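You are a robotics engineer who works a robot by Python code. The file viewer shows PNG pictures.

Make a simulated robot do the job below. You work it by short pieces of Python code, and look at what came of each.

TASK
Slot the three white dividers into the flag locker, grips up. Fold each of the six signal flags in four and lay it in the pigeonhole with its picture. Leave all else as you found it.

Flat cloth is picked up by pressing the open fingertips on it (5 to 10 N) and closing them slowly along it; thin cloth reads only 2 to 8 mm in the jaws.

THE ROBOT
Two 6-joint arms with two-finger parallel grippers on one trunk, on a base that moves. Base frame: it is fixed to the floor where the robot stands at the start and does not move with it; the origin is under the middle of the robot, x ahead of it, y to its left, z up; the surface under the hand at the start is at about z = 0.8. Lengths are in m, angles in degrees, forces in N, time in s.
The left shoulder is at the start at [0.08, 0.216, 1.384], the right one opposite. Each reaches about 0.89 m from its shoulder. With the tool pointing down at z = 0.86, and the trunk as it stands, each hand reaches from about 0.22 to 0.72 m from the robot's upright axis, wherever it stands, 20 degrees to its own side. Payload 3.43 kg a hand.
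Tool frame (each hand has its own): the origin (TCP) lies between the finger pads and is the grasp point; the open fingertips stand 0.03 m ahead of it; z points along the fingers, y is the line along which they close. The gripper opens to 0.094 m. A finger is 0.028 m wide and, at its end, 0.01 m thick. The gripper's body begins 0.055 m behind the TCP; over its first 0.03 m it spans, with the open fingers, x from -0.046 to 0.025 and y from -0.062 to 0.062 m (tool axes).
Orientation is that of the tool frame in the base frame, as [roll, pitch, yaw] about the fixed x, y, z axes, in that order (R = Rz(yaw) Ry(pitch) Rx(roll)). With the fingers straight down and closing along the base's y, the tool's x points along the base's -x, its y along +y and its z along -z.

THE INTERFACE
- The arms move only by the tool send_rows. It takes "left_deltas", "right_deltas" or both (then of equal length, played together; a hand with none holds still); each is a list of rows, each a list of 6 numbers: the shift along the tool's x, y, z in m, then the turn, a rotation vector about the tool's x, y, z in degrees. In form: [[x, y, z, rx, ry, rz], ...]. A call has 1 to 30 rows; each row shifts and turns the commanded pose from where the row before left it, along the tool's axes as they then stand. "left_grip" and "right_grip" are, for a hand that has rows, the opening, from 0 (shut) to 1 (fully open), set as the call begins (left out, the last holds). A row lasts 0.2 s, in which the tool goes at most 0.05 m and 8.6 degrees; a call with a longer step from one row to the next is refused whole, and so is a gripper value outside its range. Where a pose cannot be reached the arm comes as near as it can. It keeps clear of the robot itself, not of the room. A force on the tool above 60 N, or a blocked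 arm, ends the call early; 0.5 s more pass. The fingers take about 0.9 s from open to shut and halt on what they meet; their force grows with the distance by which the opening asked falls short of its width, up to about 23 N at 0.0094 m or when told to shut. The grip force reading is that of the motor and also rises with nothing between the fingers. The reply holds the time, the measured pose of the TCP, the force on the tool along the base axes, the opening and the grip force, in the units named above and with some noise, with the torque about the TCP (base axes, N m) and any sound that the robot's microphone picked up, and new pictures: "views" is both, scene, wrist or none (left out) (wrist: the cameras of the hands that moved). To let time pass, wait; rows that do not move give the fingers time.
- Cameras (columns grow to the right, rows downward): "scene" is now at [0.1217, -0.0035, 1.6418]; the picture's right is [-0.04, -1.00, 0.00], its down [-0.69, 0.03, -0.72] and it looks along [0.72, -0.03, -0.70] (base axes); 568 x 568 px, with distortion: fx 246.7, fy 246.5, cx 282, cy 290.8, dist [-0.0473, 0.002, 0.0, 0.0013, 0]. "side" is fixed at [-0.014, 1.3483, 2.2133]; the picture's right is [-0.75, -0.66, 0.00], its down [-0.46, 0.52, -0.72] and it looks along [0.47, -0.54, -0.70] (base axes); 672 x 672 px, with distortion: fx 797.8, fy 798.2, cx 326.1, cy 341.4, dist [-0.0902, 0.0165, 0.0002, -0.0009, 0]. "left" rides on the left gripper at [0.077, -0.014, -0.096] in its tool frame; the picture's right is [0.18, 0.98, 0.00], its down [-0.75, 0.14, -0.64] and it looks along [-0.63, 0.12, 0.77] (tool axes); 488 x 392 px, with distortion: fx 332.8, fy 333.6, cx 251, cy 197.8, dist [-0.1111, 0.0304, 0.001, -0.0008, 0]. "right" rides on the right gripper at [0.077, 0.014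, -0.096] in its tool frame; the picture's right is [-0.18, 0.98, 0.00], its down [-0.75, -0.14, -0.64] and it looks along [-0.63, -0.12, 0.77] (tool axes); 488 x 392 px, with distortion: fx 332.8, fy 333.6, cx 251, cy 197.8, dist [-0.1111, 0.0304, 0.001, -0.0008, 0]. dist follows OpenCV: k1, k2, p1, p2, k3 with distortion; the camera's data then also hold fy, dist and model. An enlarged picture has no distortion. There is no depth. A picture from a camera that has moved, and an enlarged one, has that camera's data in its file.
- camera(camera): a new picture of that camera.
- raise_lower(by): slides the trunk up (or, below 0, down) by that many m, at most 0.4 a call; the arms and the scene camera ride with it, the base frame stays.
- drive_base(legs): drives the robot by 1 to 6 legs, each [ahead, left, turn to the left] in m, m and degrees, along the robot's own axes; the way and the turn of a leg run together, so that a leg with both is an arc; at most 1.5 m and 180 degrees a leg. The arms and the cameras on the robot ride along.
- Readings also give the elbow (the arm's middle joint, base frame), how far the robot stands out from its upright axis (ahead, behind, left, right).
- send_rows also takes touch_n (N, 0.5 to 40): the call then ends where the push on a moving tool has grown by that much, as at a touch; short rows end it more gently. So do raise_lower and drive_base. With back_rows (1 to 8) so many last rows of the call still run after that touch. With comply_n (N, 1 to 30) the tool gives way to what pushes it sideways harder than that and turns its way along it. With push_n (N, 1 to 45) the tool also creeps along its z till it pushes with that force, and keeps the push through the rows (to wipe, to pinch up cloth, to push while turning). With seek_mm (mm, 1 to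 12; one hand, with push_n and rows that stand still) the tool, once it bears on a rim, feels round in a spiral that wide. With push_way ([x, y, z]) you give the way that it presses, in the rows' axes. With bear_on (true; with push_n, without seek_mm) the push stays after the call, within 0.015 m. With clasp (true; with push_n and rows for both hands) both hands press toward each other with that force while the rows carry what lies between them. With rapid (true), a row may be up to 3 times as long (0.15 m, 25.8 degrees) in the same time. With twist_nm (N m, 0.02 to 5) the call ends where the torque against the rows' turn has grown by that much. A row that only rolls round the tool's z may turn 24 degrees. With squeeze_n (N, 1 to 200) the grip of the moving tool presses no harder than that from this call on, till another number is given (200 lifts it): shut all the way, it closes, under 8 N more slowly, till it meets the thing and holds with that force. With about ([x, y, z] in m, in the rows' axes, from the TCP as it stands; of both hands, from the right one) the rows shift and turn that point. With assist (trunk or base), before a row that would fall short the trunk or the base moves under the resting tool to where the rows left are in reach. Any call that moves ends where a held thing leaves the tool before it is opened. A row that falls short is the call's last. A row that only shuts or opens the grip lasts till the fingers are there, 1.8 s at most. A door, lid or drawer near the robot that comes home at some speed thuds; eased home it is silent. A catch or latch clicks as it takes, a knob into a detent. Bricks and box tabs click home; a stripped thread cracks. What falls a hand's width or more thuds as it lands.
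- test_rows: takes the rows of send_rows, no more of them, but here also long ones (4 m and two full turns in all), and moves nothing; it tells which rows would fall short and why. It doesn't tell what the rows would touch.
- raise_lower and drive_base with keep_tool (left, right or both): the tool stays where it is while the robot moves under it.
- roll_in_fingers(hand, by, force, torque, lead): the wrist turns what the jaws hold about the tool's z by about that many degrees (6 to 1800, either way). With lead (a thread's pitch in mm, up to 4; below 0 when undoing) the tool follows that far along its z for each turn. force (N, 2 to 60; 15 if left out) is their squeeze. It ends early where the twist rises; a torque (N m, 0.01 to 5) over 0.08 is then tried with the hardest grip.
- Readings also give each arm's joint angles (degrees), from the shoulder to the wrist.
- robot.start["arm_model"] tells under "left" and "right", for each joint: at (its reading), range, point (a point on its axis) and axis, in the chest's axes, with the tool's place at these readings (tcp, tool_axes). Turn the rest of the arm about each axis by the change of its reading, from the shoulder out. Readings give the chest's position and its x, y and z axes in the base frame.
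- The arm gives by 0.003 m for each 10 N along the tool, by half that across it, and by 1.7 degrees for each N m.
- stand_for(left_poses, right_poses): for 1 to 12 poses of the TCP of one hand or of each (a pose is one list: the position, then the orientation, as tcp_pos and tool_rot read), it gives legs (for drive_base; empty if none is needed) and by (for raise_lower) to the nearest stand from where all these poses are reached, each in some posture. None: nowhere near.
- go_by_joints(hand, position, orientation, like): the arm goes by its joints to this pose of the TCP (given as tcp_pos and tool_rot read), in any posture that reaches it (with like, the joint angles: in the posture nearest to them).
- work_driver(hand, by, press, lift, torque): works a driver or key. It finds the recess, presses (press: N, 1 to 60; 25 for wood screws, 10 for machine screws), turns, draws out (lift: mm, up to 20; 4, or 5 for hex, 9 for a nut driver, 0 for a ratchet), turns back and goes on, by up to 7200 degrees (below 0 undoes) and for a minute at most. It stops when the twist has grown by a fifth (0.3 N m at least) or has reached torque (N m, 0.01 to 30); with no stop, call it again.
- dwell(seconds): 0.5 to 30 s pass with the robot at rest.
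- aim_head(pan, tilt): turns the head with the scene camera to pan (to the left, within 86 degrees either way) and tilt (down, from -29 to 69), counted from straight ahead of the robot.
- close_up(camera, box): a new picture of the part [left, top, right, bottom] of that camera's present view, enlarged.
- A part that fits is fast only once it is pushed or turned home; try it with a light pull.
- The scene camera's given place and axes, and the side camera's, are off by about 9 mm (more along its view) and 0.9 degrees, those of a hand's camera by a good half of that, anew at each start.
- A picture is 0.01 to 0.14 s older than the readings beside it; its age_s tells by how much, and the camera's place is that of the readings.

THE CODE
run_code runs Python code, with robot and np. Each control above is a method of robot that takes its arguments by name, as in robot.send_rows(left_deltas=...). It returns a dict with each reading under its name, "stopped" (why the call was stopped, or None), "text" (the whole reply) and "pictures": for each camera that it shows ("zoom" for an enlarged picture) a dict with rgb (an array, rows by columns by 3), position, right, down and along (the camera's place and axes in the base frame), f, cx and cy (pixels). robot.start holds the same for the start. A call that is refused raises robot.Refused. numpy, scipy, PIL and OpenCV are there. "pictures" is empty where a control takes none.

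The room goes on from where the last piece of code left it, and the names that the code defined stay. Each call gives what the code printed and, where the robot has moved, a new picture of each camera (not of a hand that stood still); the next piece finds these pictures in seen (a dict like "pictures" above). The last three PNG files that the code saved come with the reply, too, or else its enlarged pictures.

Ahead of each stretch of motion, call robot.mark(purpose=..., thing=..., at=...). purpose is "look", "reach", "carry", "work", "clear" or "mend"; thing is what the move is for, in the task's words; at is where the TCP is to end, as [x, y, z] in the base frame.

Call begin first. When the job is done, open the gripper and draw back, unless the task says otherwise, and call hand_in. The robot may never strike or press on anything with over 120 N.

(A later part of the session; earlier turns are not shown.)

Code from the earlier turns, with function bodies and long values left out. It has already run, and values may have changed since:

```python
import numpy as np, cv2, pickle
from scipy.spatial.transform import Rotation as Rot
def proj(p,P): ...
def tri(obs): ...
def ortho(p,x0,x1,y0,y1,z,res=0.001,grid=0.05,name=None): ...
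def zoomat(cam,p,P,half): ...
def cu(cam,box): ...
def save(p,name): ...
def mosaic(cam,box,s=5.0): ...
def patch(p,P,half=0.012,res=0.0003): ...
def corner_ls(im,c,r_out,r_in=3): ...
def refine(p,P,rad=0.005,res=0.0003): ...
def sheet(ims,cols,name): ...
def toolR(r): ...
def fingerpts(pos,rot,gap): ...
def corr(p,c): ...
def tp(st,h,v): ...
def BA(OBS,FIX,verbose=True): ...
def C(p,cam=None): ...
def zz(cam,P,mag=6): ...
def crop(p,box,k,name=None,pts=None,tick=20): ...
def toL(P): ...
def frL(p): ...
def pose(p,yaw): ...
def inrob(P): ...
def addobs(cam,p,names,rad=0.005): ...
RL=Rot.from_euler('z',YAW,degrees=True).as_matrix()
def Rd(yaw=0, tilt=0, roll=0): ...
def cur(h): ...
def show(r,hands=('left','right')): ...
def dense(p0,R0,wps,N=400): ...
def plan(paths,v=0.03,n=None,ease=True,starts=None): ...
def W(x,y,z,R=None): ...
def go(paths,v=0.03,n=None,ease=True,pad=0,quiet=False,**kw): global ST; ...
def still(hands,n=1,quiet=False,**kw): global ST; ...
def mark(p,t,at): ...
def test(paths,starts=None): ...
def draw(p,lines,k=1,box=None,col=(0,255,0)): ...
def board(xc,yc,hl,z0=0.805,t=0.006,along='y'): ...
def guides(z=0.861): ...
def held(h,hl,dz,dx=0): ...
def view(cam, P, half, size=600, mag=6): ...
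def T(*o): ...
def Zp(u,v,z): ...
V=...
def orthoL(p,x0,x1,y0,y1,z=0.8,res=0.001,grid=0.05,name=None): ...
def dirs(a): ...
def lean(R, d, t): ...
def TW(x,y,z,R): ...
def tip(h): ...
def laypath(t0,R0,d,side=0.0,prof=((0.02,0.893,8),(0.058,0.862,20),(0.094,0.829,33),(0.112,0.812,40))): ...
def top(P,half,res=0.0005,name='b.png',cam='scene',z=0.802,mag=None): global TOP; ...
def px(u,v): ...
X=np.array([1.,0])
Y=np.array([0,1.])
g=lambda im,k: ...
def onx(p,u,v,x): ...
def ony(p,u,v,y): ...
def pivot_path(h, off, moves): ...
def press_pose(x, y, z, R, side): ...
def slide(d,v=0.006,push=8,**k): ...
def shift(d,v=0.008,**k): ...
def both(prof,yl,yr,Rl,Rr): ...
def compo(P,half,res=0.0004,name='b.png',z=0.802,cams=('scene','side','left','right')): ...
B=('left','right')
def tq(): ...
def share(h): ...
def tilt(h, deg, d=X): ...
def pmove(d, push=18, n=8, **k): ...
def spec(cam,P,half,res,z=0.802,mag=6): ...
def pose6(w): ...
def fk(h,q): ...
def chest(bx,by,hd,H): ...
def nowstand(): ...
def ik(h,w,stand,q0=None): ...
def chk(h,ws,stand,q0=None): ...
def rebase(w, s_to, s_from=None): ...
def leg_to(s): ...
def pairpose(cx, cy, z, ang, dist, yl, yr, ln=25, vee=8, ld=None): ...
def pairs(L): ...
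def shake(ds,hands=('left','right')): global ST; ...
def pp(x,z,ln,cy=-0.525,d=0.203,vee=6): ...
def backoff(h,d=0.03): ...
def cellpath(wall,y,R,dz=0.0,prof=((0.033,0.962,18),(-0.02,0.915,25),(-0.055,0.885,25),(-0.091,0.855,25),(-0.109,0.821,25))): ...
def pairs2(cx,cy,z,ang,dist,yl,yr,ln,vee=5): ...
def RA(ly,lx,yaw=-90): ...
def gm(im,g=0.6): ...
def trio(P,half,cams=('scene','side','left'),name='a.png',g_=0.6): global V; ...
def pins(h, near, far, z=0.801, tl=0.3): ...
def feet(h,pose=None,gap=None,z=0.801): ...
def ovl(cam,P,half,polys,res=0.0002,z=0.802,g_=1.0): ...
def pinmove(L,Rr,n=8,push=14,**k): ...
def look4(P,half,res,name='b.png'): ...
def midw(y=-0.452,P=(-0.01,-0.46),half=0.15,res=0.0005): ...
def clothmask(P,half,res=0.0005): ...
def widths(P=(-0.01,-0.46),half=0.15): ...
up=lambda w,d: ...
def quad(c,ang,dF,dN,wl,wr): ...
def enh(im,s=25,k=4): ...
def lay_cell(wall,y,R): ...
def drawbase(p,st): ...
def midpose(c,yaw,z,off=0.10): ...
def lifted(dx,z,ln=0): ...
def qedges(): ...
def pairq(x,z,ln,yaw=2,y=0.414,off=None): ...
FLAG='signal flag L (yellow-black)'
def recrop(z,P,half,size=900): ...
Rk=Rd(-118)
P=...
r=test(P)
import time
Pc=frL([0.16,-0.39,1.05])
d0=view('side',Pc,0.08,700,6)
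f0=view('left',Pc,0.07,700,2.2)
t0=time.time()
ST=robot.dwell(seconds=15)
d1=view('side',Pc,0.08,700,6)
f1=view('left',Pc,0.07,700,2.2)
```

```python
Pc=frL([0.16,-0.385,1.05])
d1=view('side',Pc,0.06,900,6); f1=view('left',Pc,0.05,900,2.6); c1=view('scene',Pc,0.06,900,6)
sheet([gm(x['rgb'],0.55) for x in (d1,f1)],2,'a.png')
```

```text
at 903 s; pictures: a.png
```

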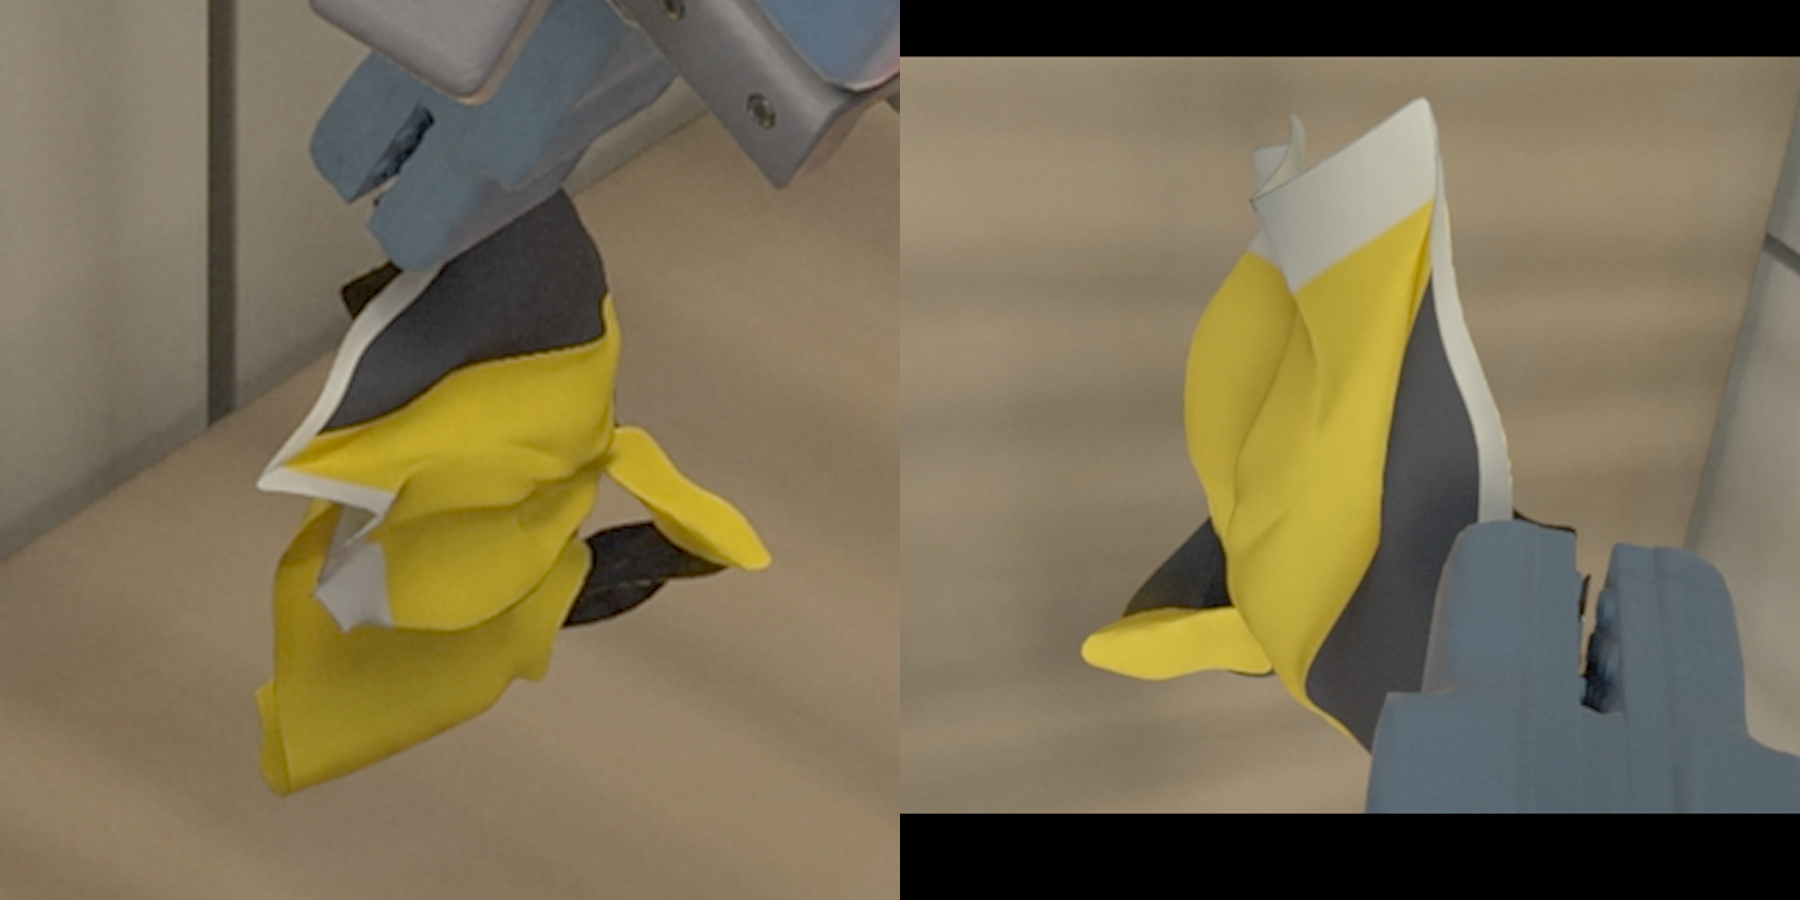

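```python
pts={}
for n,s,l in [('mid',(318,434),(532,280)),('cusp',(260,486),(523,99)),('cusp2',(394,492),(352,203)),('ridge',(316,595),(395,116)),('Yh',(346,631),(355,150)),('Yh in',(392,625),(350,253)),('tongue',(768,562),(185,652)),('topY',(605,296),(470,752))]:
    Pp,e=tri([(d1,*s),(f1,*l)]); pts[n]=Pp; print(n,(toL(Pp)-tip('left')).round(4),e)
print(tip('left'))
```

```text
mid [-0.0016  0.0221 -0.031 ] [0.0006, 0.0006]
cusp [-0.0065  0.0384 -0.0276] [0.0004, 0.0004]
cusp2 [-0.0229  0.0308 -0.0236] [0.0, 0.0]
ridge [-0.0093  0.0306 -0.0487] [0.0004, 0.0004]
Yh [-0.0093  0.0246 -0.0583] [0.0005, 0.0005]
Yh in [-0.0056  0.0115 -0.067 ] [0.0008, 0.0008]
tongue [-0.0209 -0.0463 -0.0805] [0.0008, 0.0008]
topY [ 0.0068 -0.0435 -0.0479] [0.0016, 0.0016]
[ 0.1602 -0.3811  1.099 ]
at 903 s; pictures: none, as the robot has not moved
```

```python
RR=lean(Rd(0),X,55)
P={'left':[TW(0.19,-0.40,1.04,lean(Rd(-45),X,15)),TW(0.225,-0.42,0.985,lean(Rd(0),X,4))],
   'right':[TW(0.09,-0.54,0.95,lean(Rd(30),X,35)),TW(0.125,-0.45,0.945,RR)]}
for h in B: chk(h,P[h],nowstand(),ST[h+'_joint angles'])
r=test(P)
if r['text'].startswith('every'):
    mark('mend',FLAG,toL(P['right'][-1][0]))
    go(P,v=0.028,right_grip=0.22)
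    Pc=frL([0.215,-0.435,0.93])
    trio([0.215,-0.435,0.93],0.07,cams=('scene','side','left','right'))
```

```text
left [ 0.182 -0.4    1.069] J [ -21.   21.   93.   -6. -100.  -25.] err 0.000 0.0 elbow [-0.15 -0.29  1.17]
left [ 0.223 -0.42   1.015] J [-20.  34.  63.  -1. -93.  20.] err 0.000 0.0 elbow [-0.09 -0.31  1.22]
right [ 0.073 -0.54   0.975] J [-24. -10. 108. -15. -67.  -4.] err 0.000 0.0 elbow [-0.34 -0.67  1.13]
right [ 0.1   -0.45   0.962] J [-41.  -5.  92. -44. -49.  58.] err 0.000 0.0 elbow [-0.31 -0.65  1.13]
every row is in reach
t=907.3 stop=None H=1.496 base=[0.3746, 0.2049, -3.5]
 left L=[ 0.2227 -0.42    1.0147] rot=[-179.8, 3.8, 177.3] F=[1.8, 3.0, -1.9] gap=0.0018 gf=23.2 J=[-20.0, 34.2, 0.0, 63.0, -1.2, -93.6, 20.6]
 right L=[ 0.1002 -0.4501  0.9626] rot=[180.0, 54.9, 177.3] F=[-0.2, 0.8, 0.5] gap=0.0206 gf=0.0 J=[-40.5, -5.0, 0.0, 92.5, -43.7, -49.3, 57.6]
left joints allow a turn about the tool's z of: [190.0, -150.0]
right joints allow a turn about the tool's z of: [110.0, -230.0]
at 908 s; pictures: scene, right, left, side, a.png
```

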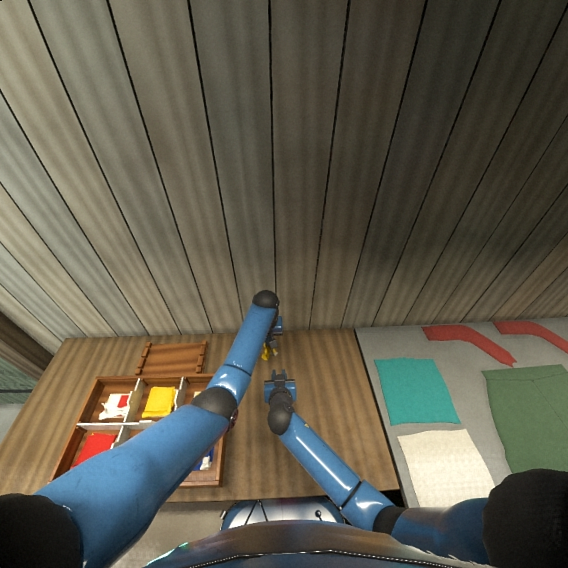

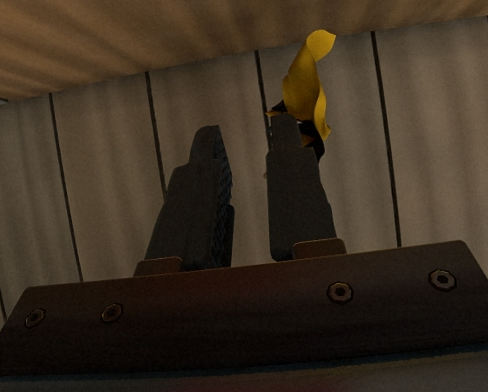

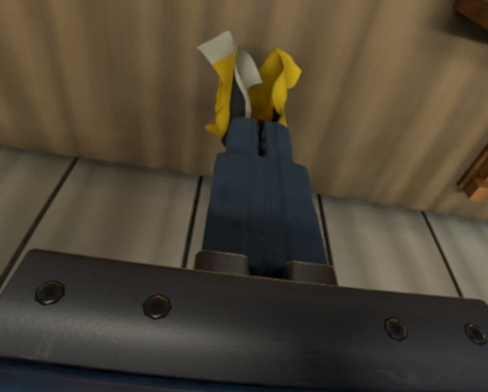

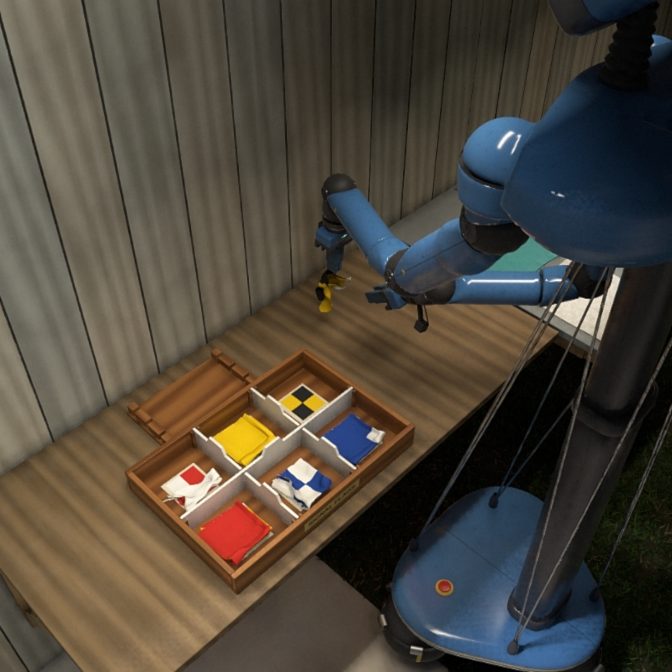

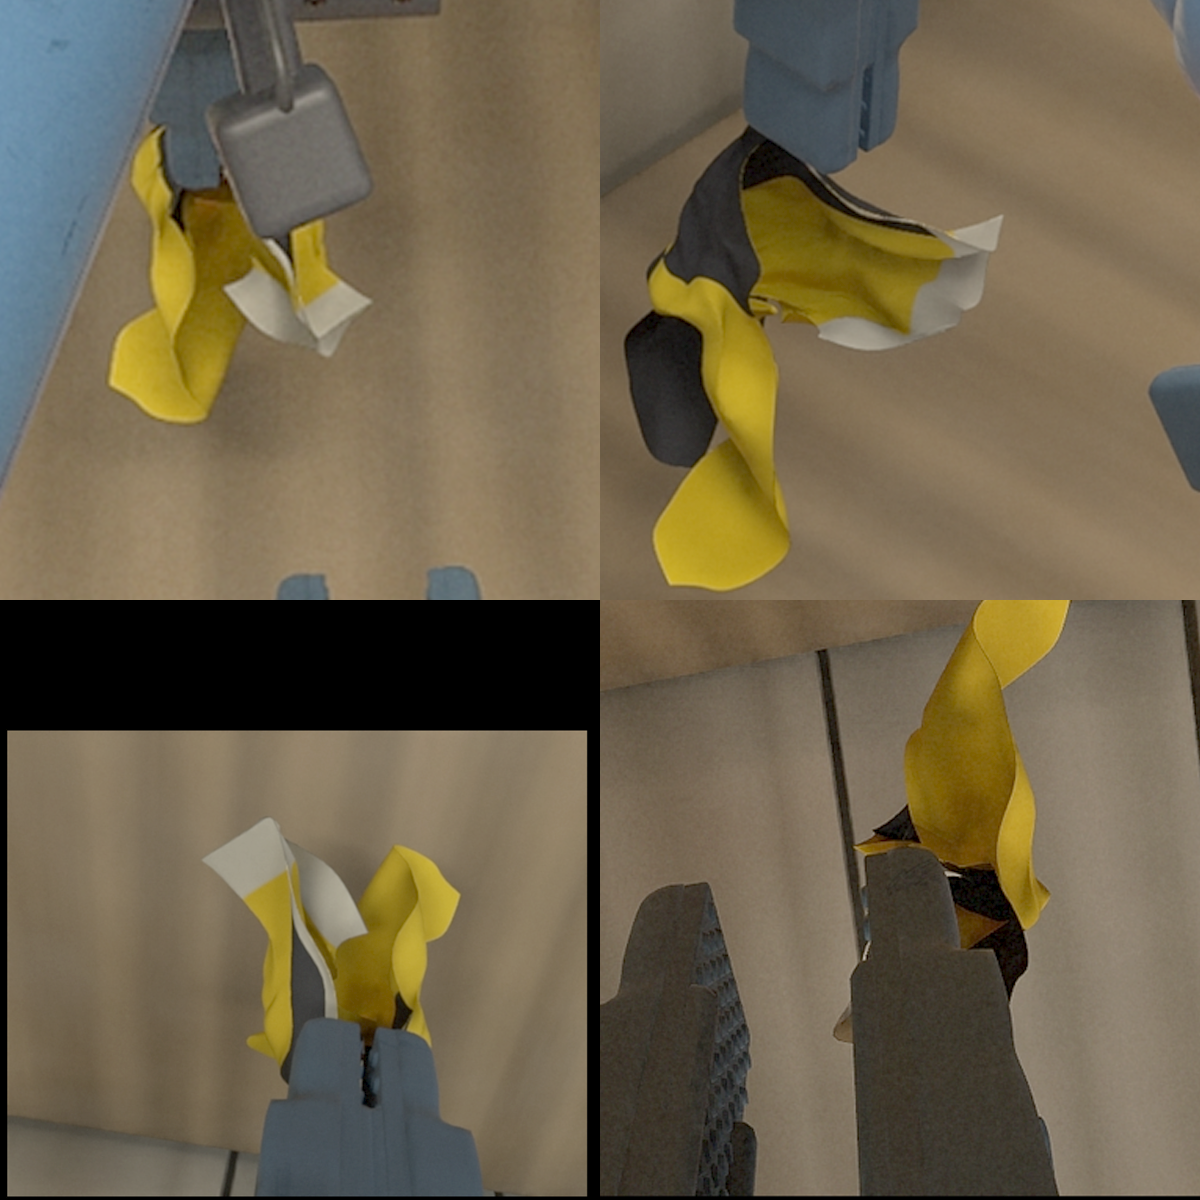

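```python
for n,sc,s,l in [('Yh',(225,287),(220,337),(367,337)),('Yh in',(252,262),(232,318),(340,347)),('low',(327,355),(378,306),(290,240)),('cusp',(312,338),(395,248),(270,218)),('cusp2',(371,300),(402,215),(203,260)),('Yf',(110,383),(70,584),(428,340)),('Yf2',(205,418),(188,545),(397,247))]:
    Pp,e=tri([(V['scene'],*sc),(V['side'],*s),(V['left'],*l)]); pts[n]=Pp; print(n,toL(Pp).round(4),(toL(Pp)-tip('left')).round(4),e)
```

```text
Yh [ 0.2233 -0.4173  0.9241] [-0.0014  0.0029 -0.0606] [0.0004, 0.0004, 0.0]
Yh in [ 0.2271 -0.4237  0.9251] [ 0.0024 -0.0036 -0.0596] [0.0013, 0.001, 0.0004]
low [ 0.1979 -0.4404  0.9356] [-0.0268 -0.0203 -0.0492] [0.0008, 0.002, 0.0028]
cusp [ 0.1896 -0.44    0.9573] [-0.0351 -0.0199 -0.0274] [0.0024, 0.0002, 0.0025]
cusp2 [ 0.2002 -0.4529  0.954 ] [-0.0244 -0.0328 -0.0307] [0.0016, 0.0005, 0.0018]
Yf [ 0.247  -0.3881  0.8505] [ 0.0223  0.032  -0.1343] [0.0056, 0.0014, 0.0057]
Yf2 [ 0.2225 -0.4087  0.8644] [-0.0021  0.0114 -0.1204] [0.0015, 0.0025, 0.0022]
at 908 s; pictures: none, as the robot has not moved
```

```python
Pc=frL([0.235,-0.395,0.87])
V={k:view(k,Pc,0.045,600,mag=(6 if k in('scene','side') else 3)) for k in ('scene','side','left','right')}
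sheet([gm(V[k]['rgb'],0.6) for k in V],2,'a.png')
```

```text
at 913 s; pictures: a.png
```

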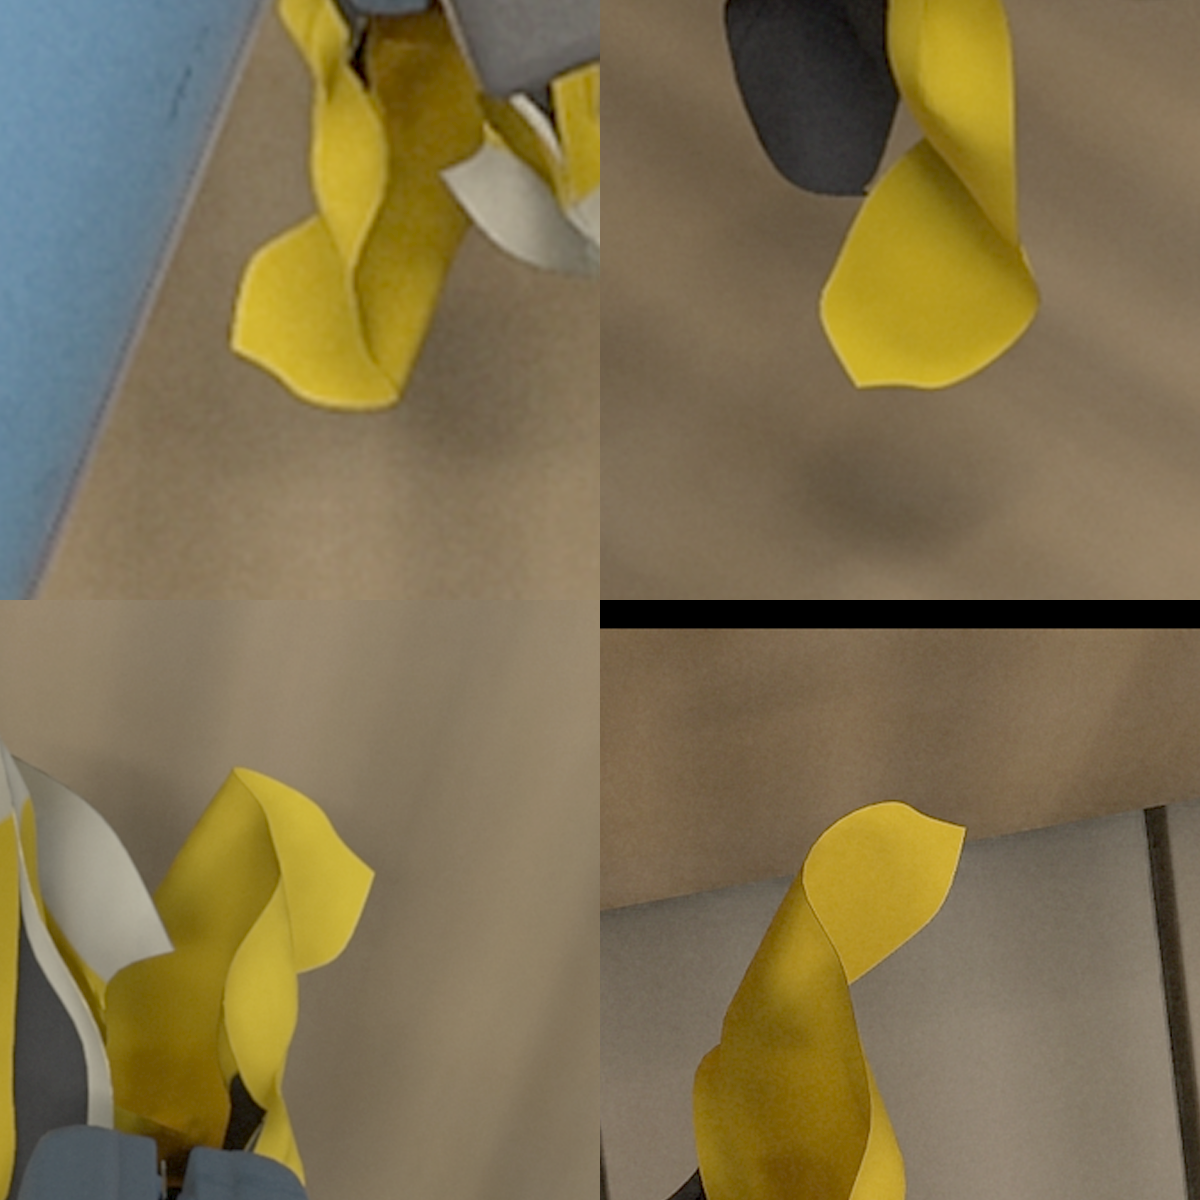

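```python
Q={}
for n,o in dict(c=[(233,346),(257,386),(374,273),(365,228)],s1=[(330,408),(345,386),(310,197),(290,202)],s2=[(255,255),(222,305),(340,352),(340,312)],v=[(400,397),(438,297),(236,169),(205,268)]).items():
    Pp,e=tri([(V[k],*uv) for k,uv in zip(V,o)]); Q[n]=toL(Pp); print(n,Q[n].round(4),e)
A=np.array(list(Q.values())); nn=np.linalg.svd(A-A.mean(0))[2][2]; print(nn,A.mean(0))
```

```text
c [ 0.2325 -0.3841  0.8618] [0.0004, 0.0007, 0.0007, 0.0009]
s1 [ 0.2245 -0.3965  0.8587] [0.0026, 0.0018, 0.001, 0.001]
s2 [ 0.2428 -0.3874  0.8697] [0.0009, 0.0009, 0.0011, 0.0008]
v [ 0.2193 -0.4096  0.8693] [0.0006, 0.0015, 0.001, 0.0008]
[-0.5809  0.5266  0.6207] [ 0.2298 -0.3944  0.8649]
at 913 s; pictures: none, as the robot has not moved
```

```python
def RZY(d,n):
    d=np.array(d,float); d/=np.linalg.norm(d); n=np.array(n,float); n-=d*(n@d); n/=np.linalg.norm(n)
    return RL@np.stack([np.cross(n,d),n,d],1)
Rz=lambda a:Rot.from_euler('z',a,degrees=True).as_matrix()
t0=tip('left'); t1=np.array([0.17,-0.40,1.025]); ang=-140
cpred=t1+Rz(ang)@(Q['c']-t0); npred=Rz(ang)@nn
hh=Rz(ang)@np.array([0.67,0.74,0]); gg=Rz(ang)@np.array([0.46,-0.42,0.78])
dd_=-hh*np.cos(np.radians(35))-gg*np.sin(np.radians(35))
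RG=RZY(dd_,-npred); print(cpred,npred,dd_)
pre=cpred-0.04*dd_
P={'left':[TW(0.20,-0.405,1.005,lean(Rd(-70),X,6)),TW(*t1,lean(Rd(ang),X,5))],
   'right':[TW(0.12,-0.50,0.93,RZY((0.75,0.4,-0.52),-np.array([0.55,-0.75,0.3]))),TW(*pre,RG)]}
for h in B: chk(h,P[h],nowstand(),ST[h+'_joint angles'])
print(cur('right')[1].T@RL@np.array([0,1,0]), P['right'][0][1].T@RL@np.array([0,1,0]))
r=test(P)
```

```text
[ 0.1872 -0.4327  0.902 ] [ 0.7835 -0.03    0.6207] [ 0.3878  0.8022 -0.4474]
left [ 0.197 -0.405  1.035] J [-20.  28.  77.  -2. -99. -50.] err 0.000 0.0 elbow [-0.12 -0.3   1.19]
left [ 0.167 -0.4    1.055] J [ -20.   24.   87.   -2. -106. -120.] err 0.000 0.0 elbow [-0.14 -0.29  1.18]
right [ 0.097 -0.512  0.946] J [-14. -13.  95.  27. -27. -52.] err 0.000 0.0 elbow [-0.36 -0.67  1.13]
right [ 0.16  -0.489  0.933] J [  -1.   10.   65.   68.  -60. -137.] err 0.000 0.0 elbow [-0.22 -0.66  1.14]
[-0.0042  1.      0.0059] [-0.5253  0.7503  0.4014]
every row is in reach
at 916 s; pictures: scene, side
```

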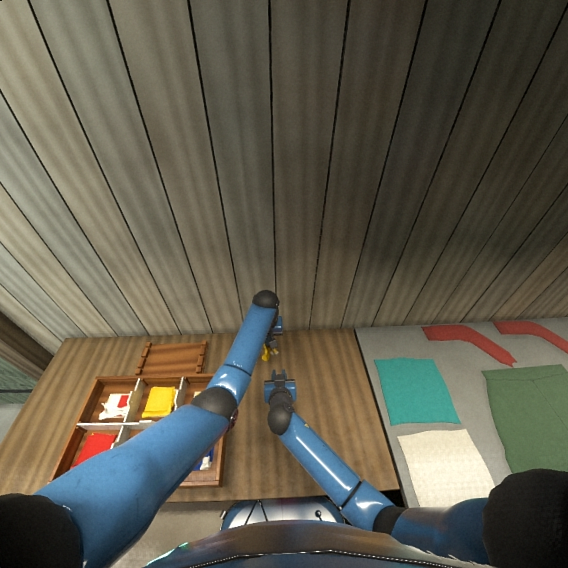

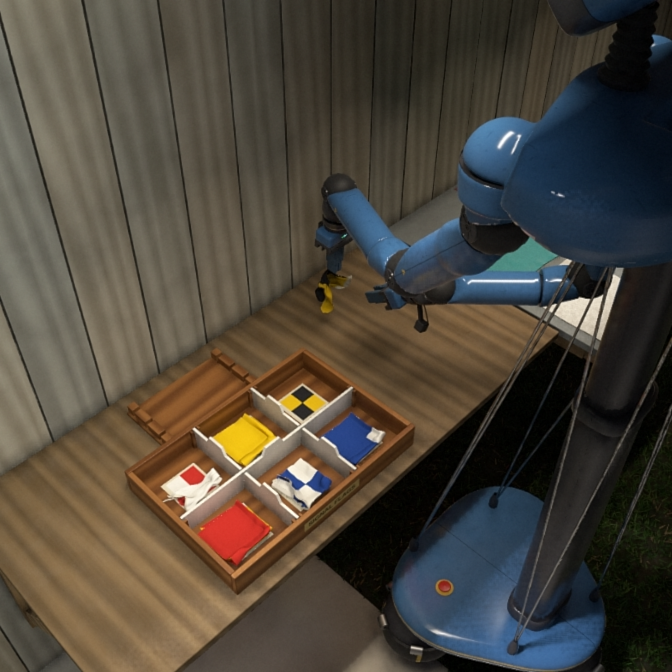

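```python
mark('mend',FLAG,toL(P['right'][-1][0]))
go(P,v=0.03,right_grip=0.3,pad=2)
def quad(P,half,name='a.png',g_=0.6,cams=('scene','side','left','right'),m=2.5):
    global V
    V={k:view(k,frL(P),half,600,mag=(min(6,max(1,0.55/half)) if k in('scene','side') else m)) for k in cams}
    sheet([gm(V[k]['rgb'],g_) for k in V],2,name)
quad(cpred+[0,0,0.02],0.06,m=2)
```

```text
t=921.6 stop=None H=1.496 base=[0.3746, 0.2048, -3.5]
 left L=[ 0.1678 -0.3996  1.055 ] rot=[176.9, -3.8, 37.1] F=[1.3, 1.6, -3.3] gap=0.0018 gf=22.8 J=[-20.2, 24.1, 0.0, 86.9, -1.9, -106.4, -120.0]
 right L=[ 0.16   -0.489   0.9336] rot=[-125.3, 40.0, -53.5] F=[0.3, 0.7, -0.4] gap=0.0286 gf=0.1 J=[-1.0, 9.4, 0.0, 65.2, 68.1, -59.8, -137.3]
left_mean force: [1.32, 1.64, -3.19]
right_mean force: [0.34, 0.65, -0.74]
left joints allow a turn about the tool's z of: [50.0, -290.0]
right joints allow a turn about the tool's z of: [310.0, -30.0]
at 923 s; pictures: scene, right, left, side, a.png
```

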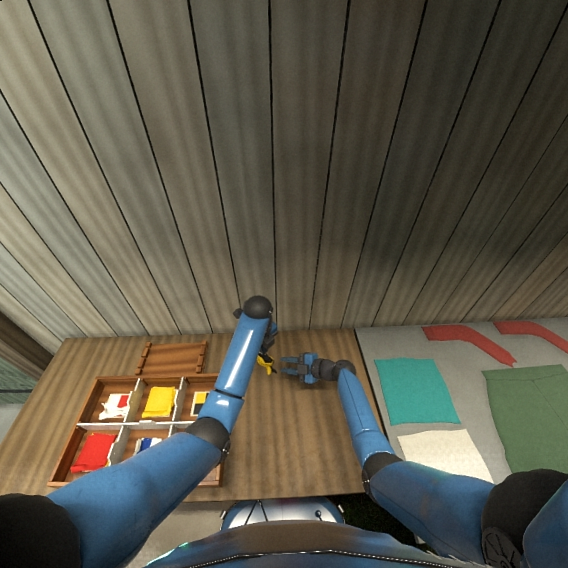

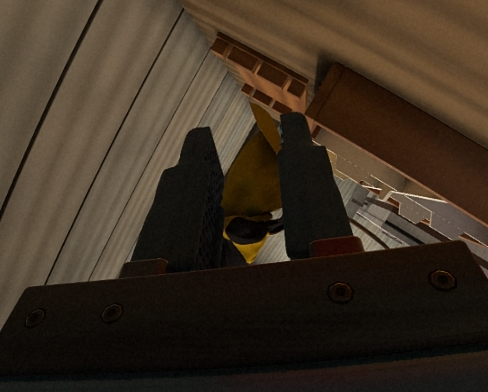

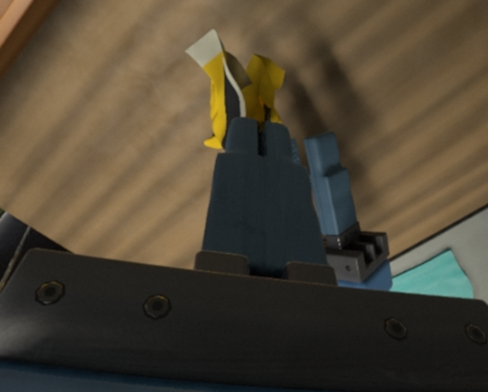

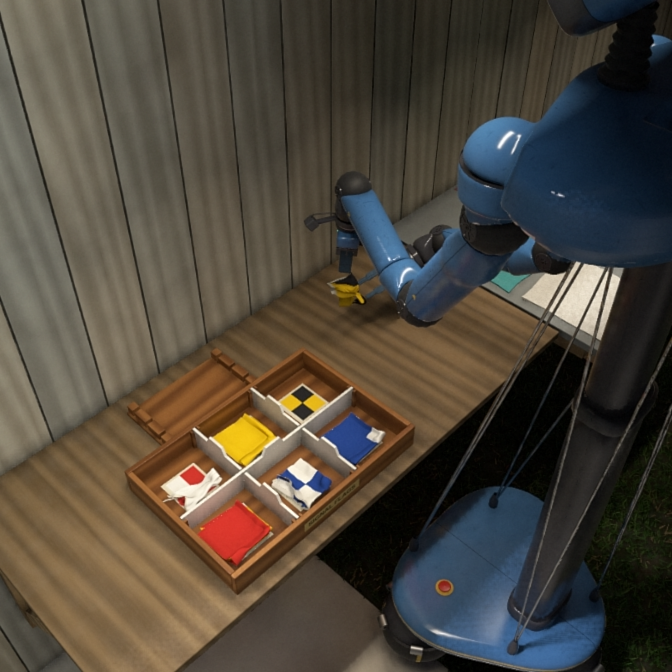

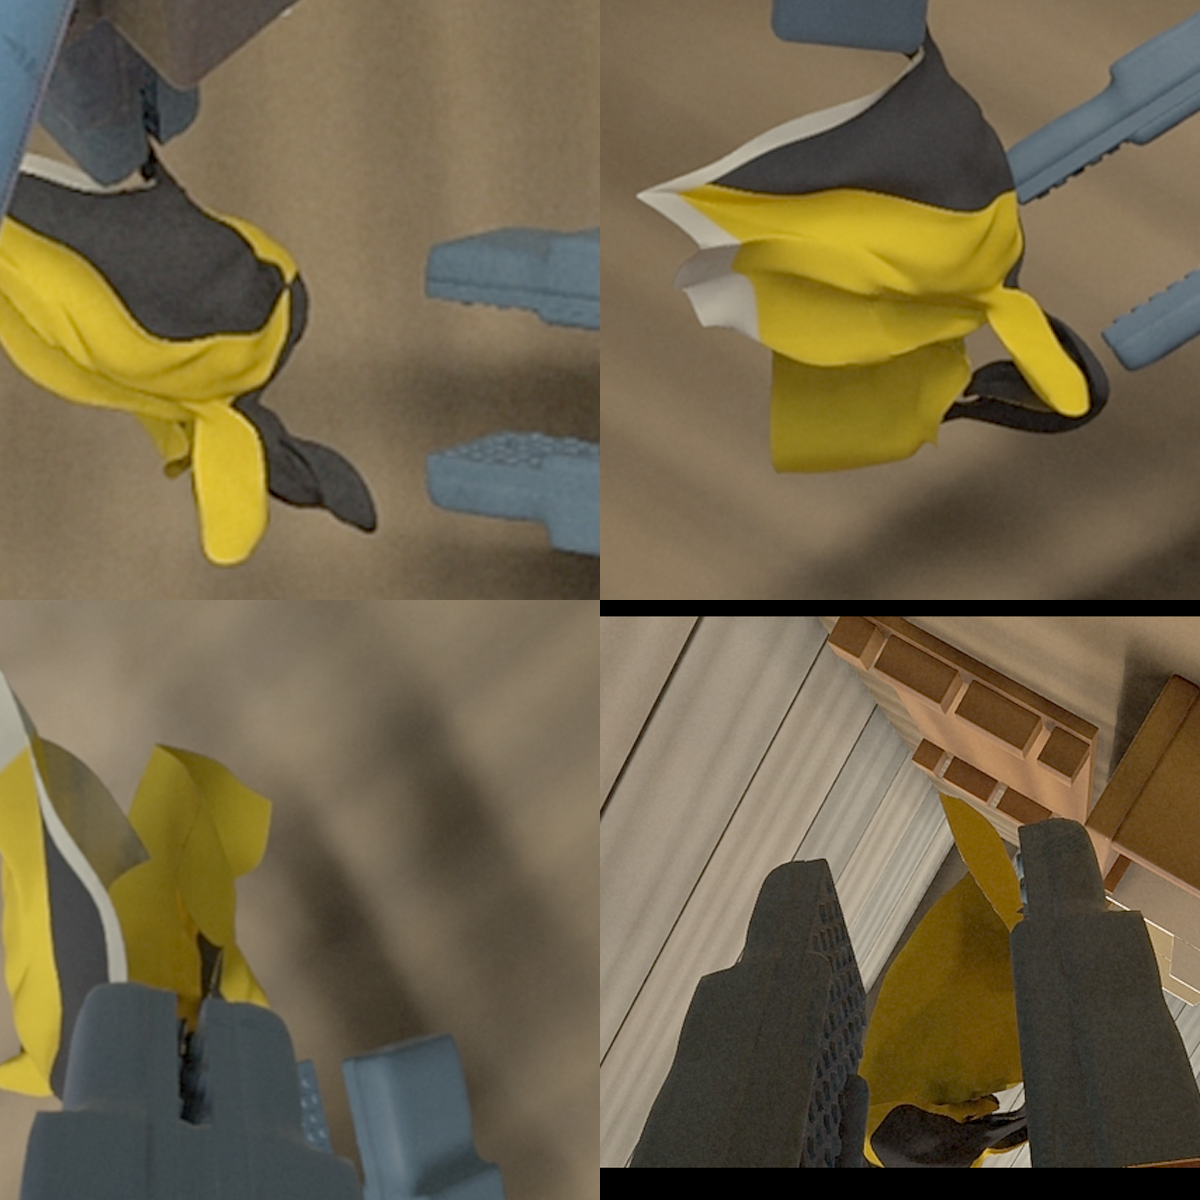

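```python
Pc=cpred+[0,0.01,0.005]
V={k:view(k,frL(Pc),0.035,600,mag=(6 if k in('scene','side') else 3)) for k in ('scene','side','left','right')}
ims=[]
for k in V:
    im=np.ascontiguousarray(gm(V[k]['rgb'],0.55))
    for n in Q:
        u,v=proj(V[k],frL(tip('left')+Rz(ang)@(Q[n]-t0)))[0]; cv2.circle(im,(int(u),int(v)),4,(255,0,0),-1); cv2.putText(im,n,(int(u)+5,int(v)),0,0.6,(255,0,0),1)
    ims.append(im)
sheet(ims,2,'a.png')
```

```text
at 923 s; pictures: a.png
```

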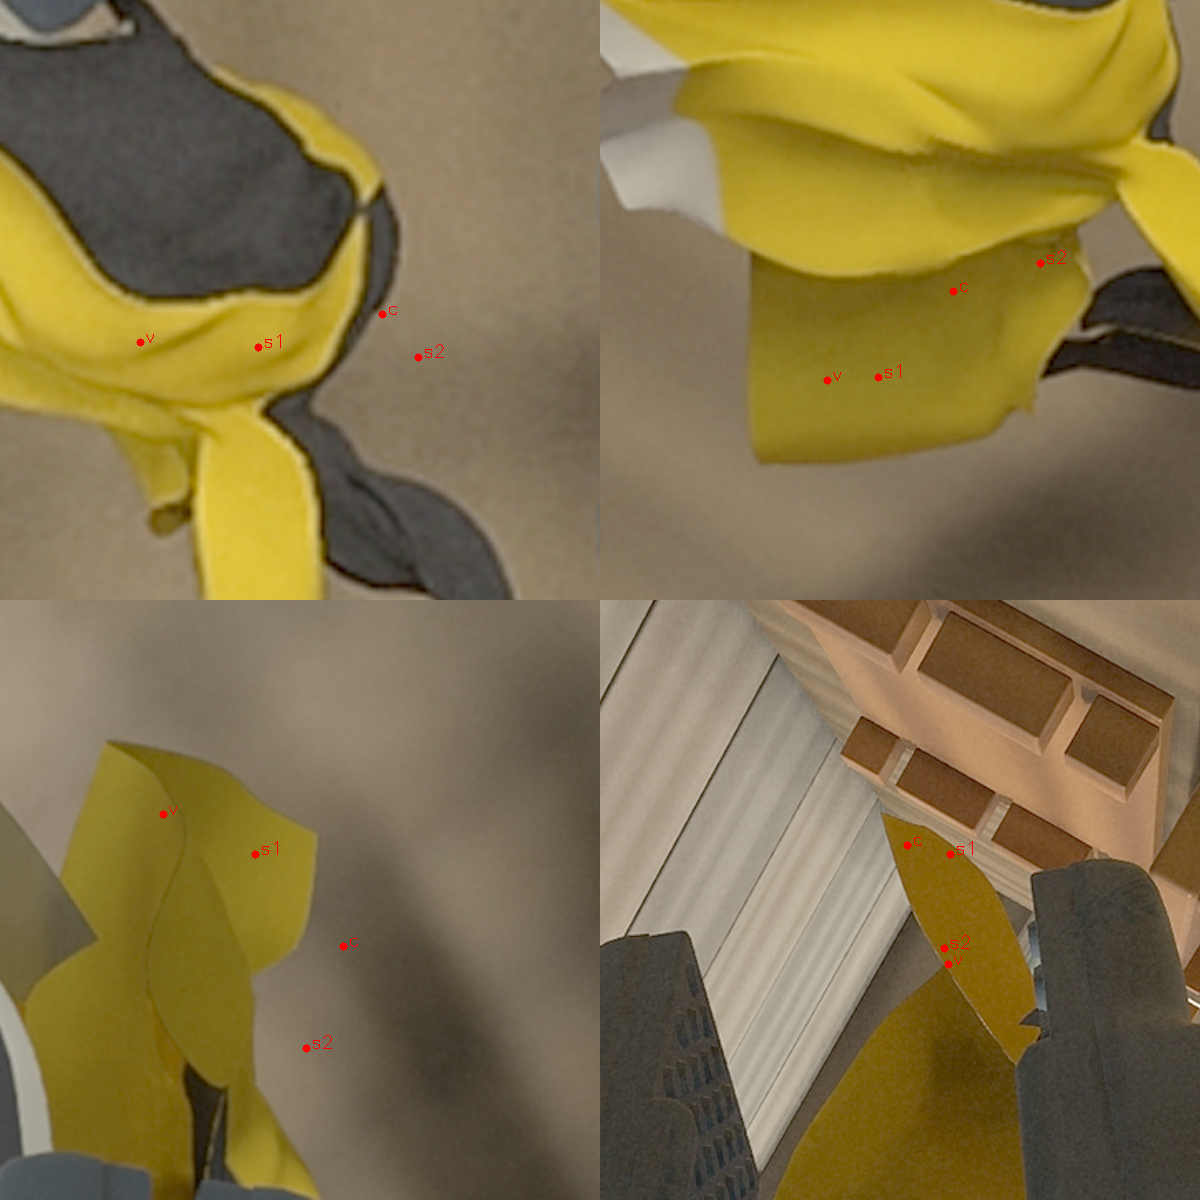

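```python
Pp,e=tri([(V['left'],316,233),(V['right'],282,213)]); cL=toL(Pp); print(cL,e,cpred)
Pv,e=tri([(V['left'],107,141),(V['side'],157,462)]); print(toL(Pv),e)
Rg=RL.T@RG; print('corner in tool',Rg.T@(cL-tip('right')),'v',Rg.T@(toL(Pv)-tip('right')))
tg=cL+0.011*dd_+0.006*gg
mid=tg-0.025*dd_
P={'right':[TW(*mid,RG),TW(*tg,RG)]}
r=test(P)
if r['text'].startswith('every') and np.linalg.norm(cL-cpred)<0.025:
    mark('mend',FLAG,toL(P['right'][-1][0]))
    go(P,v=0.014,quiet=True)
    quad(cL,0.035,m=3)
```

```text
[ 0.1936 -0.4204  0.8992] [0.001, 0.001] [ 0.1872 -0.4327  0.902 ]
[ 0.1814 -0.3943  0.9038] [0.0012, 0.0012]
corner in tool [-0.0022 -0.0026  0.0536] v [-0.0265  0.005   0.0678]
every row is in reach
at 926 s; pictures: scene, right, side, a.png
```

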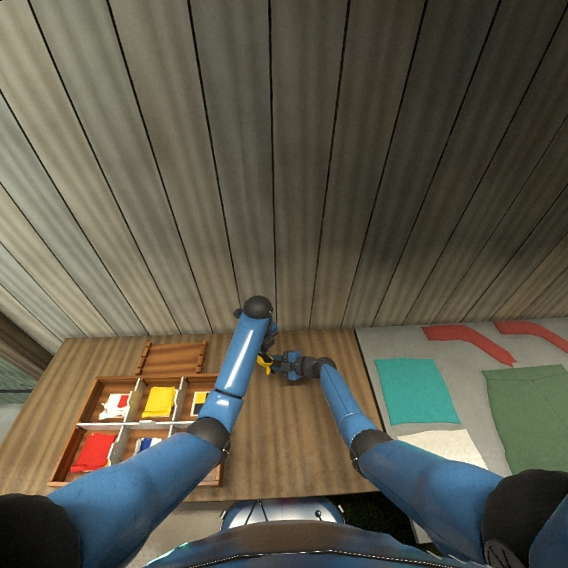

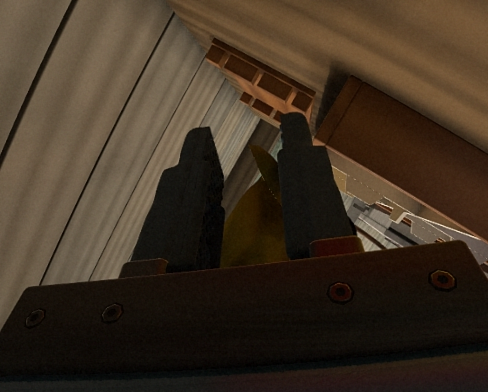

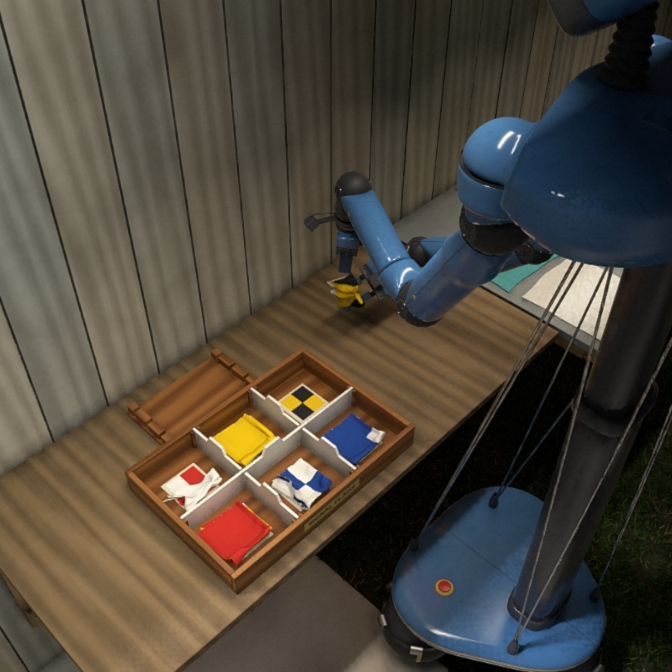

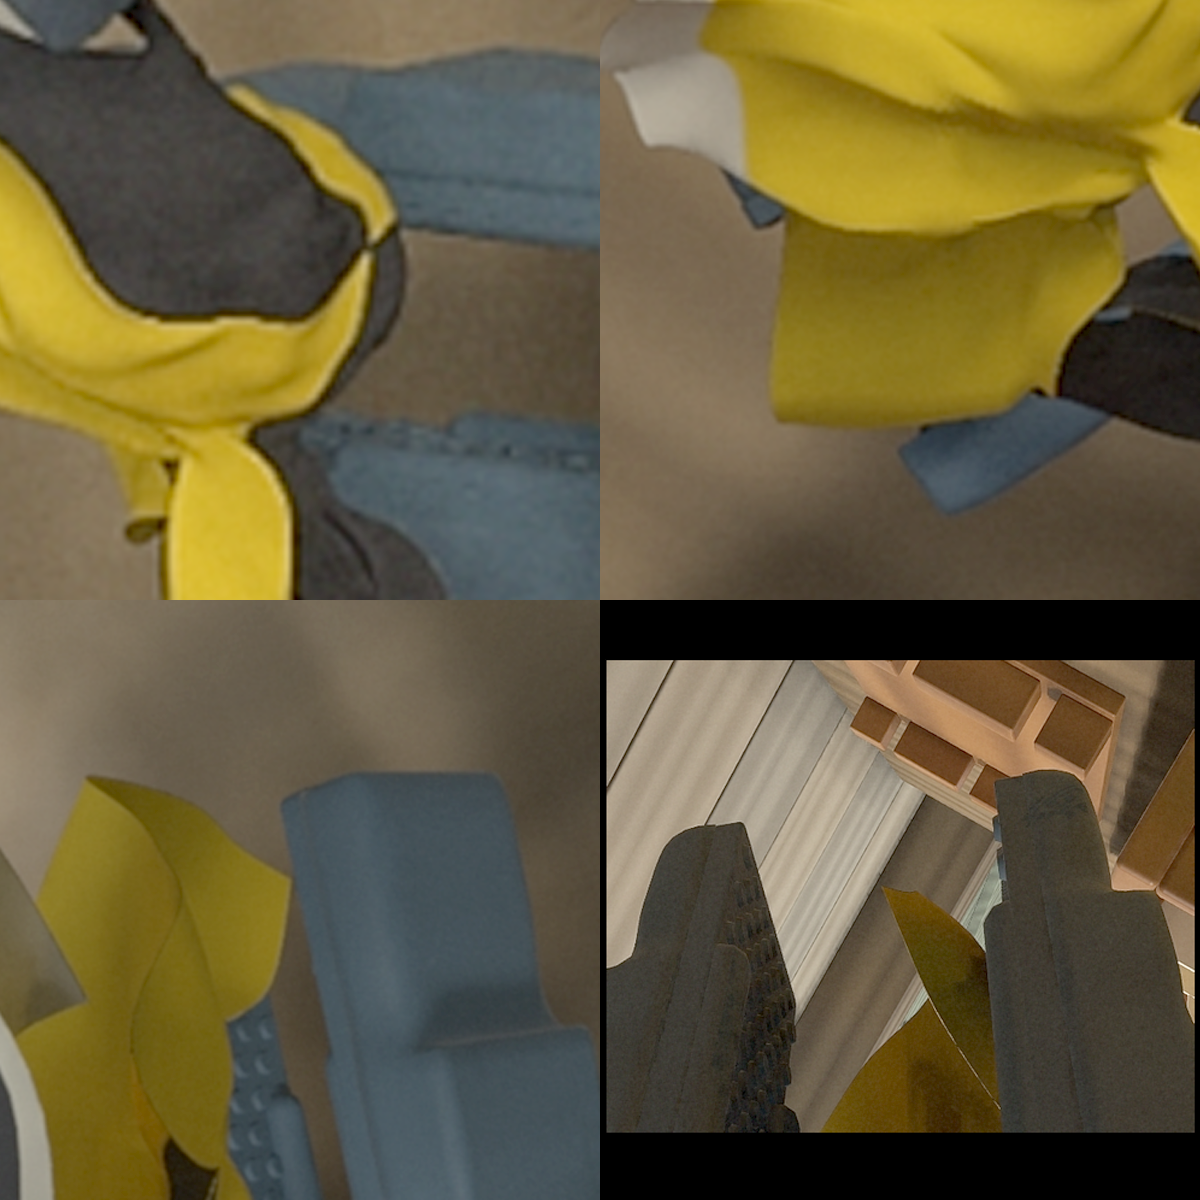

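```python
still(['right'],4,right_grip=0,squeeze_n=200)
if ST['right_finger_gap']>0.001:
    P={'left':[TW(0.17,-0.385,1.005,lean(Rd(-120),X,5)),TW(0.17,-0.375,0.975,lean(Rd(-100),X,5))],
       'right':[TW(0.19,-0.475,0.905,RZY((0.3,0.65,-0.7),(-0.9,0,-0.4))),TW(0.18,-0.54,0.945,lean(lean(Rd(90),Y,25),X,8))]}
    r=test(P)
    if r['text'].startswith('every'):
        mark('mend',FLAG,toL(P['right'][-1][0]))
        go(P,v=0.02,pad=2)
        print(np.linalg.norm(tip('left')-tip('right')))
        quad([0.175,-0.46,0.93],0.11,m=1.2)
```

```text
t=927.5 stop=None H=1.496 base=[0.3746, 0.2048, -3.5]
 right L=[ 0.1833 -0.4353  0.9122] rot=[-126.0, 40.0, -53.9] F=[0.1, -0.7, 0.7] gap=0.0016 gf=23.7 J=[-8.3, 16.9, 0.0, 50.8, 73.0, -50.9, -142.0]
left_mean force: [1.25, 1.56, -3.3]
right_mean force: [0.04, -0.61, 0.66]
right joints allow a turn about the tool's z of: [310.0, -30.0]
every row is in reach
t=930.9 stop=None H=1.496 base=[0.3746, 0.2048, -3.5]
 left L=[ 0.1676 -0.3757  1.0047] rot=[175.0, -1.0, 76.9] F=[0.9, -0.1, -0.3] gap=0.0018 gf=22.4 J=[-17.6, 21.2, 0.0, 82.3, -1.7, -98.7, -82.5]
 right L=[ 0.1755 -0.5531  0.972 ] rot=[-171.3, 24.8, -89.6] F=[2.7, 0.8, 0.3] gap=0.0016 gf=22.8 J=[-2.7, 17.3, 0.0, 78.6, 24.7, -87.1, -88.6]
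left_mean force: [0.94, -0.27, -0.23]
right_mean force: [2.57, 0.25, 0.36]
left joints allow a turn about the tool's z of: [90.0, -250.0]
right joints allow a turn about the tool's z of: [260.0, -80.0]
0.167703091176726
at 932 s; pictures: scene, right, left, side, a.png
```

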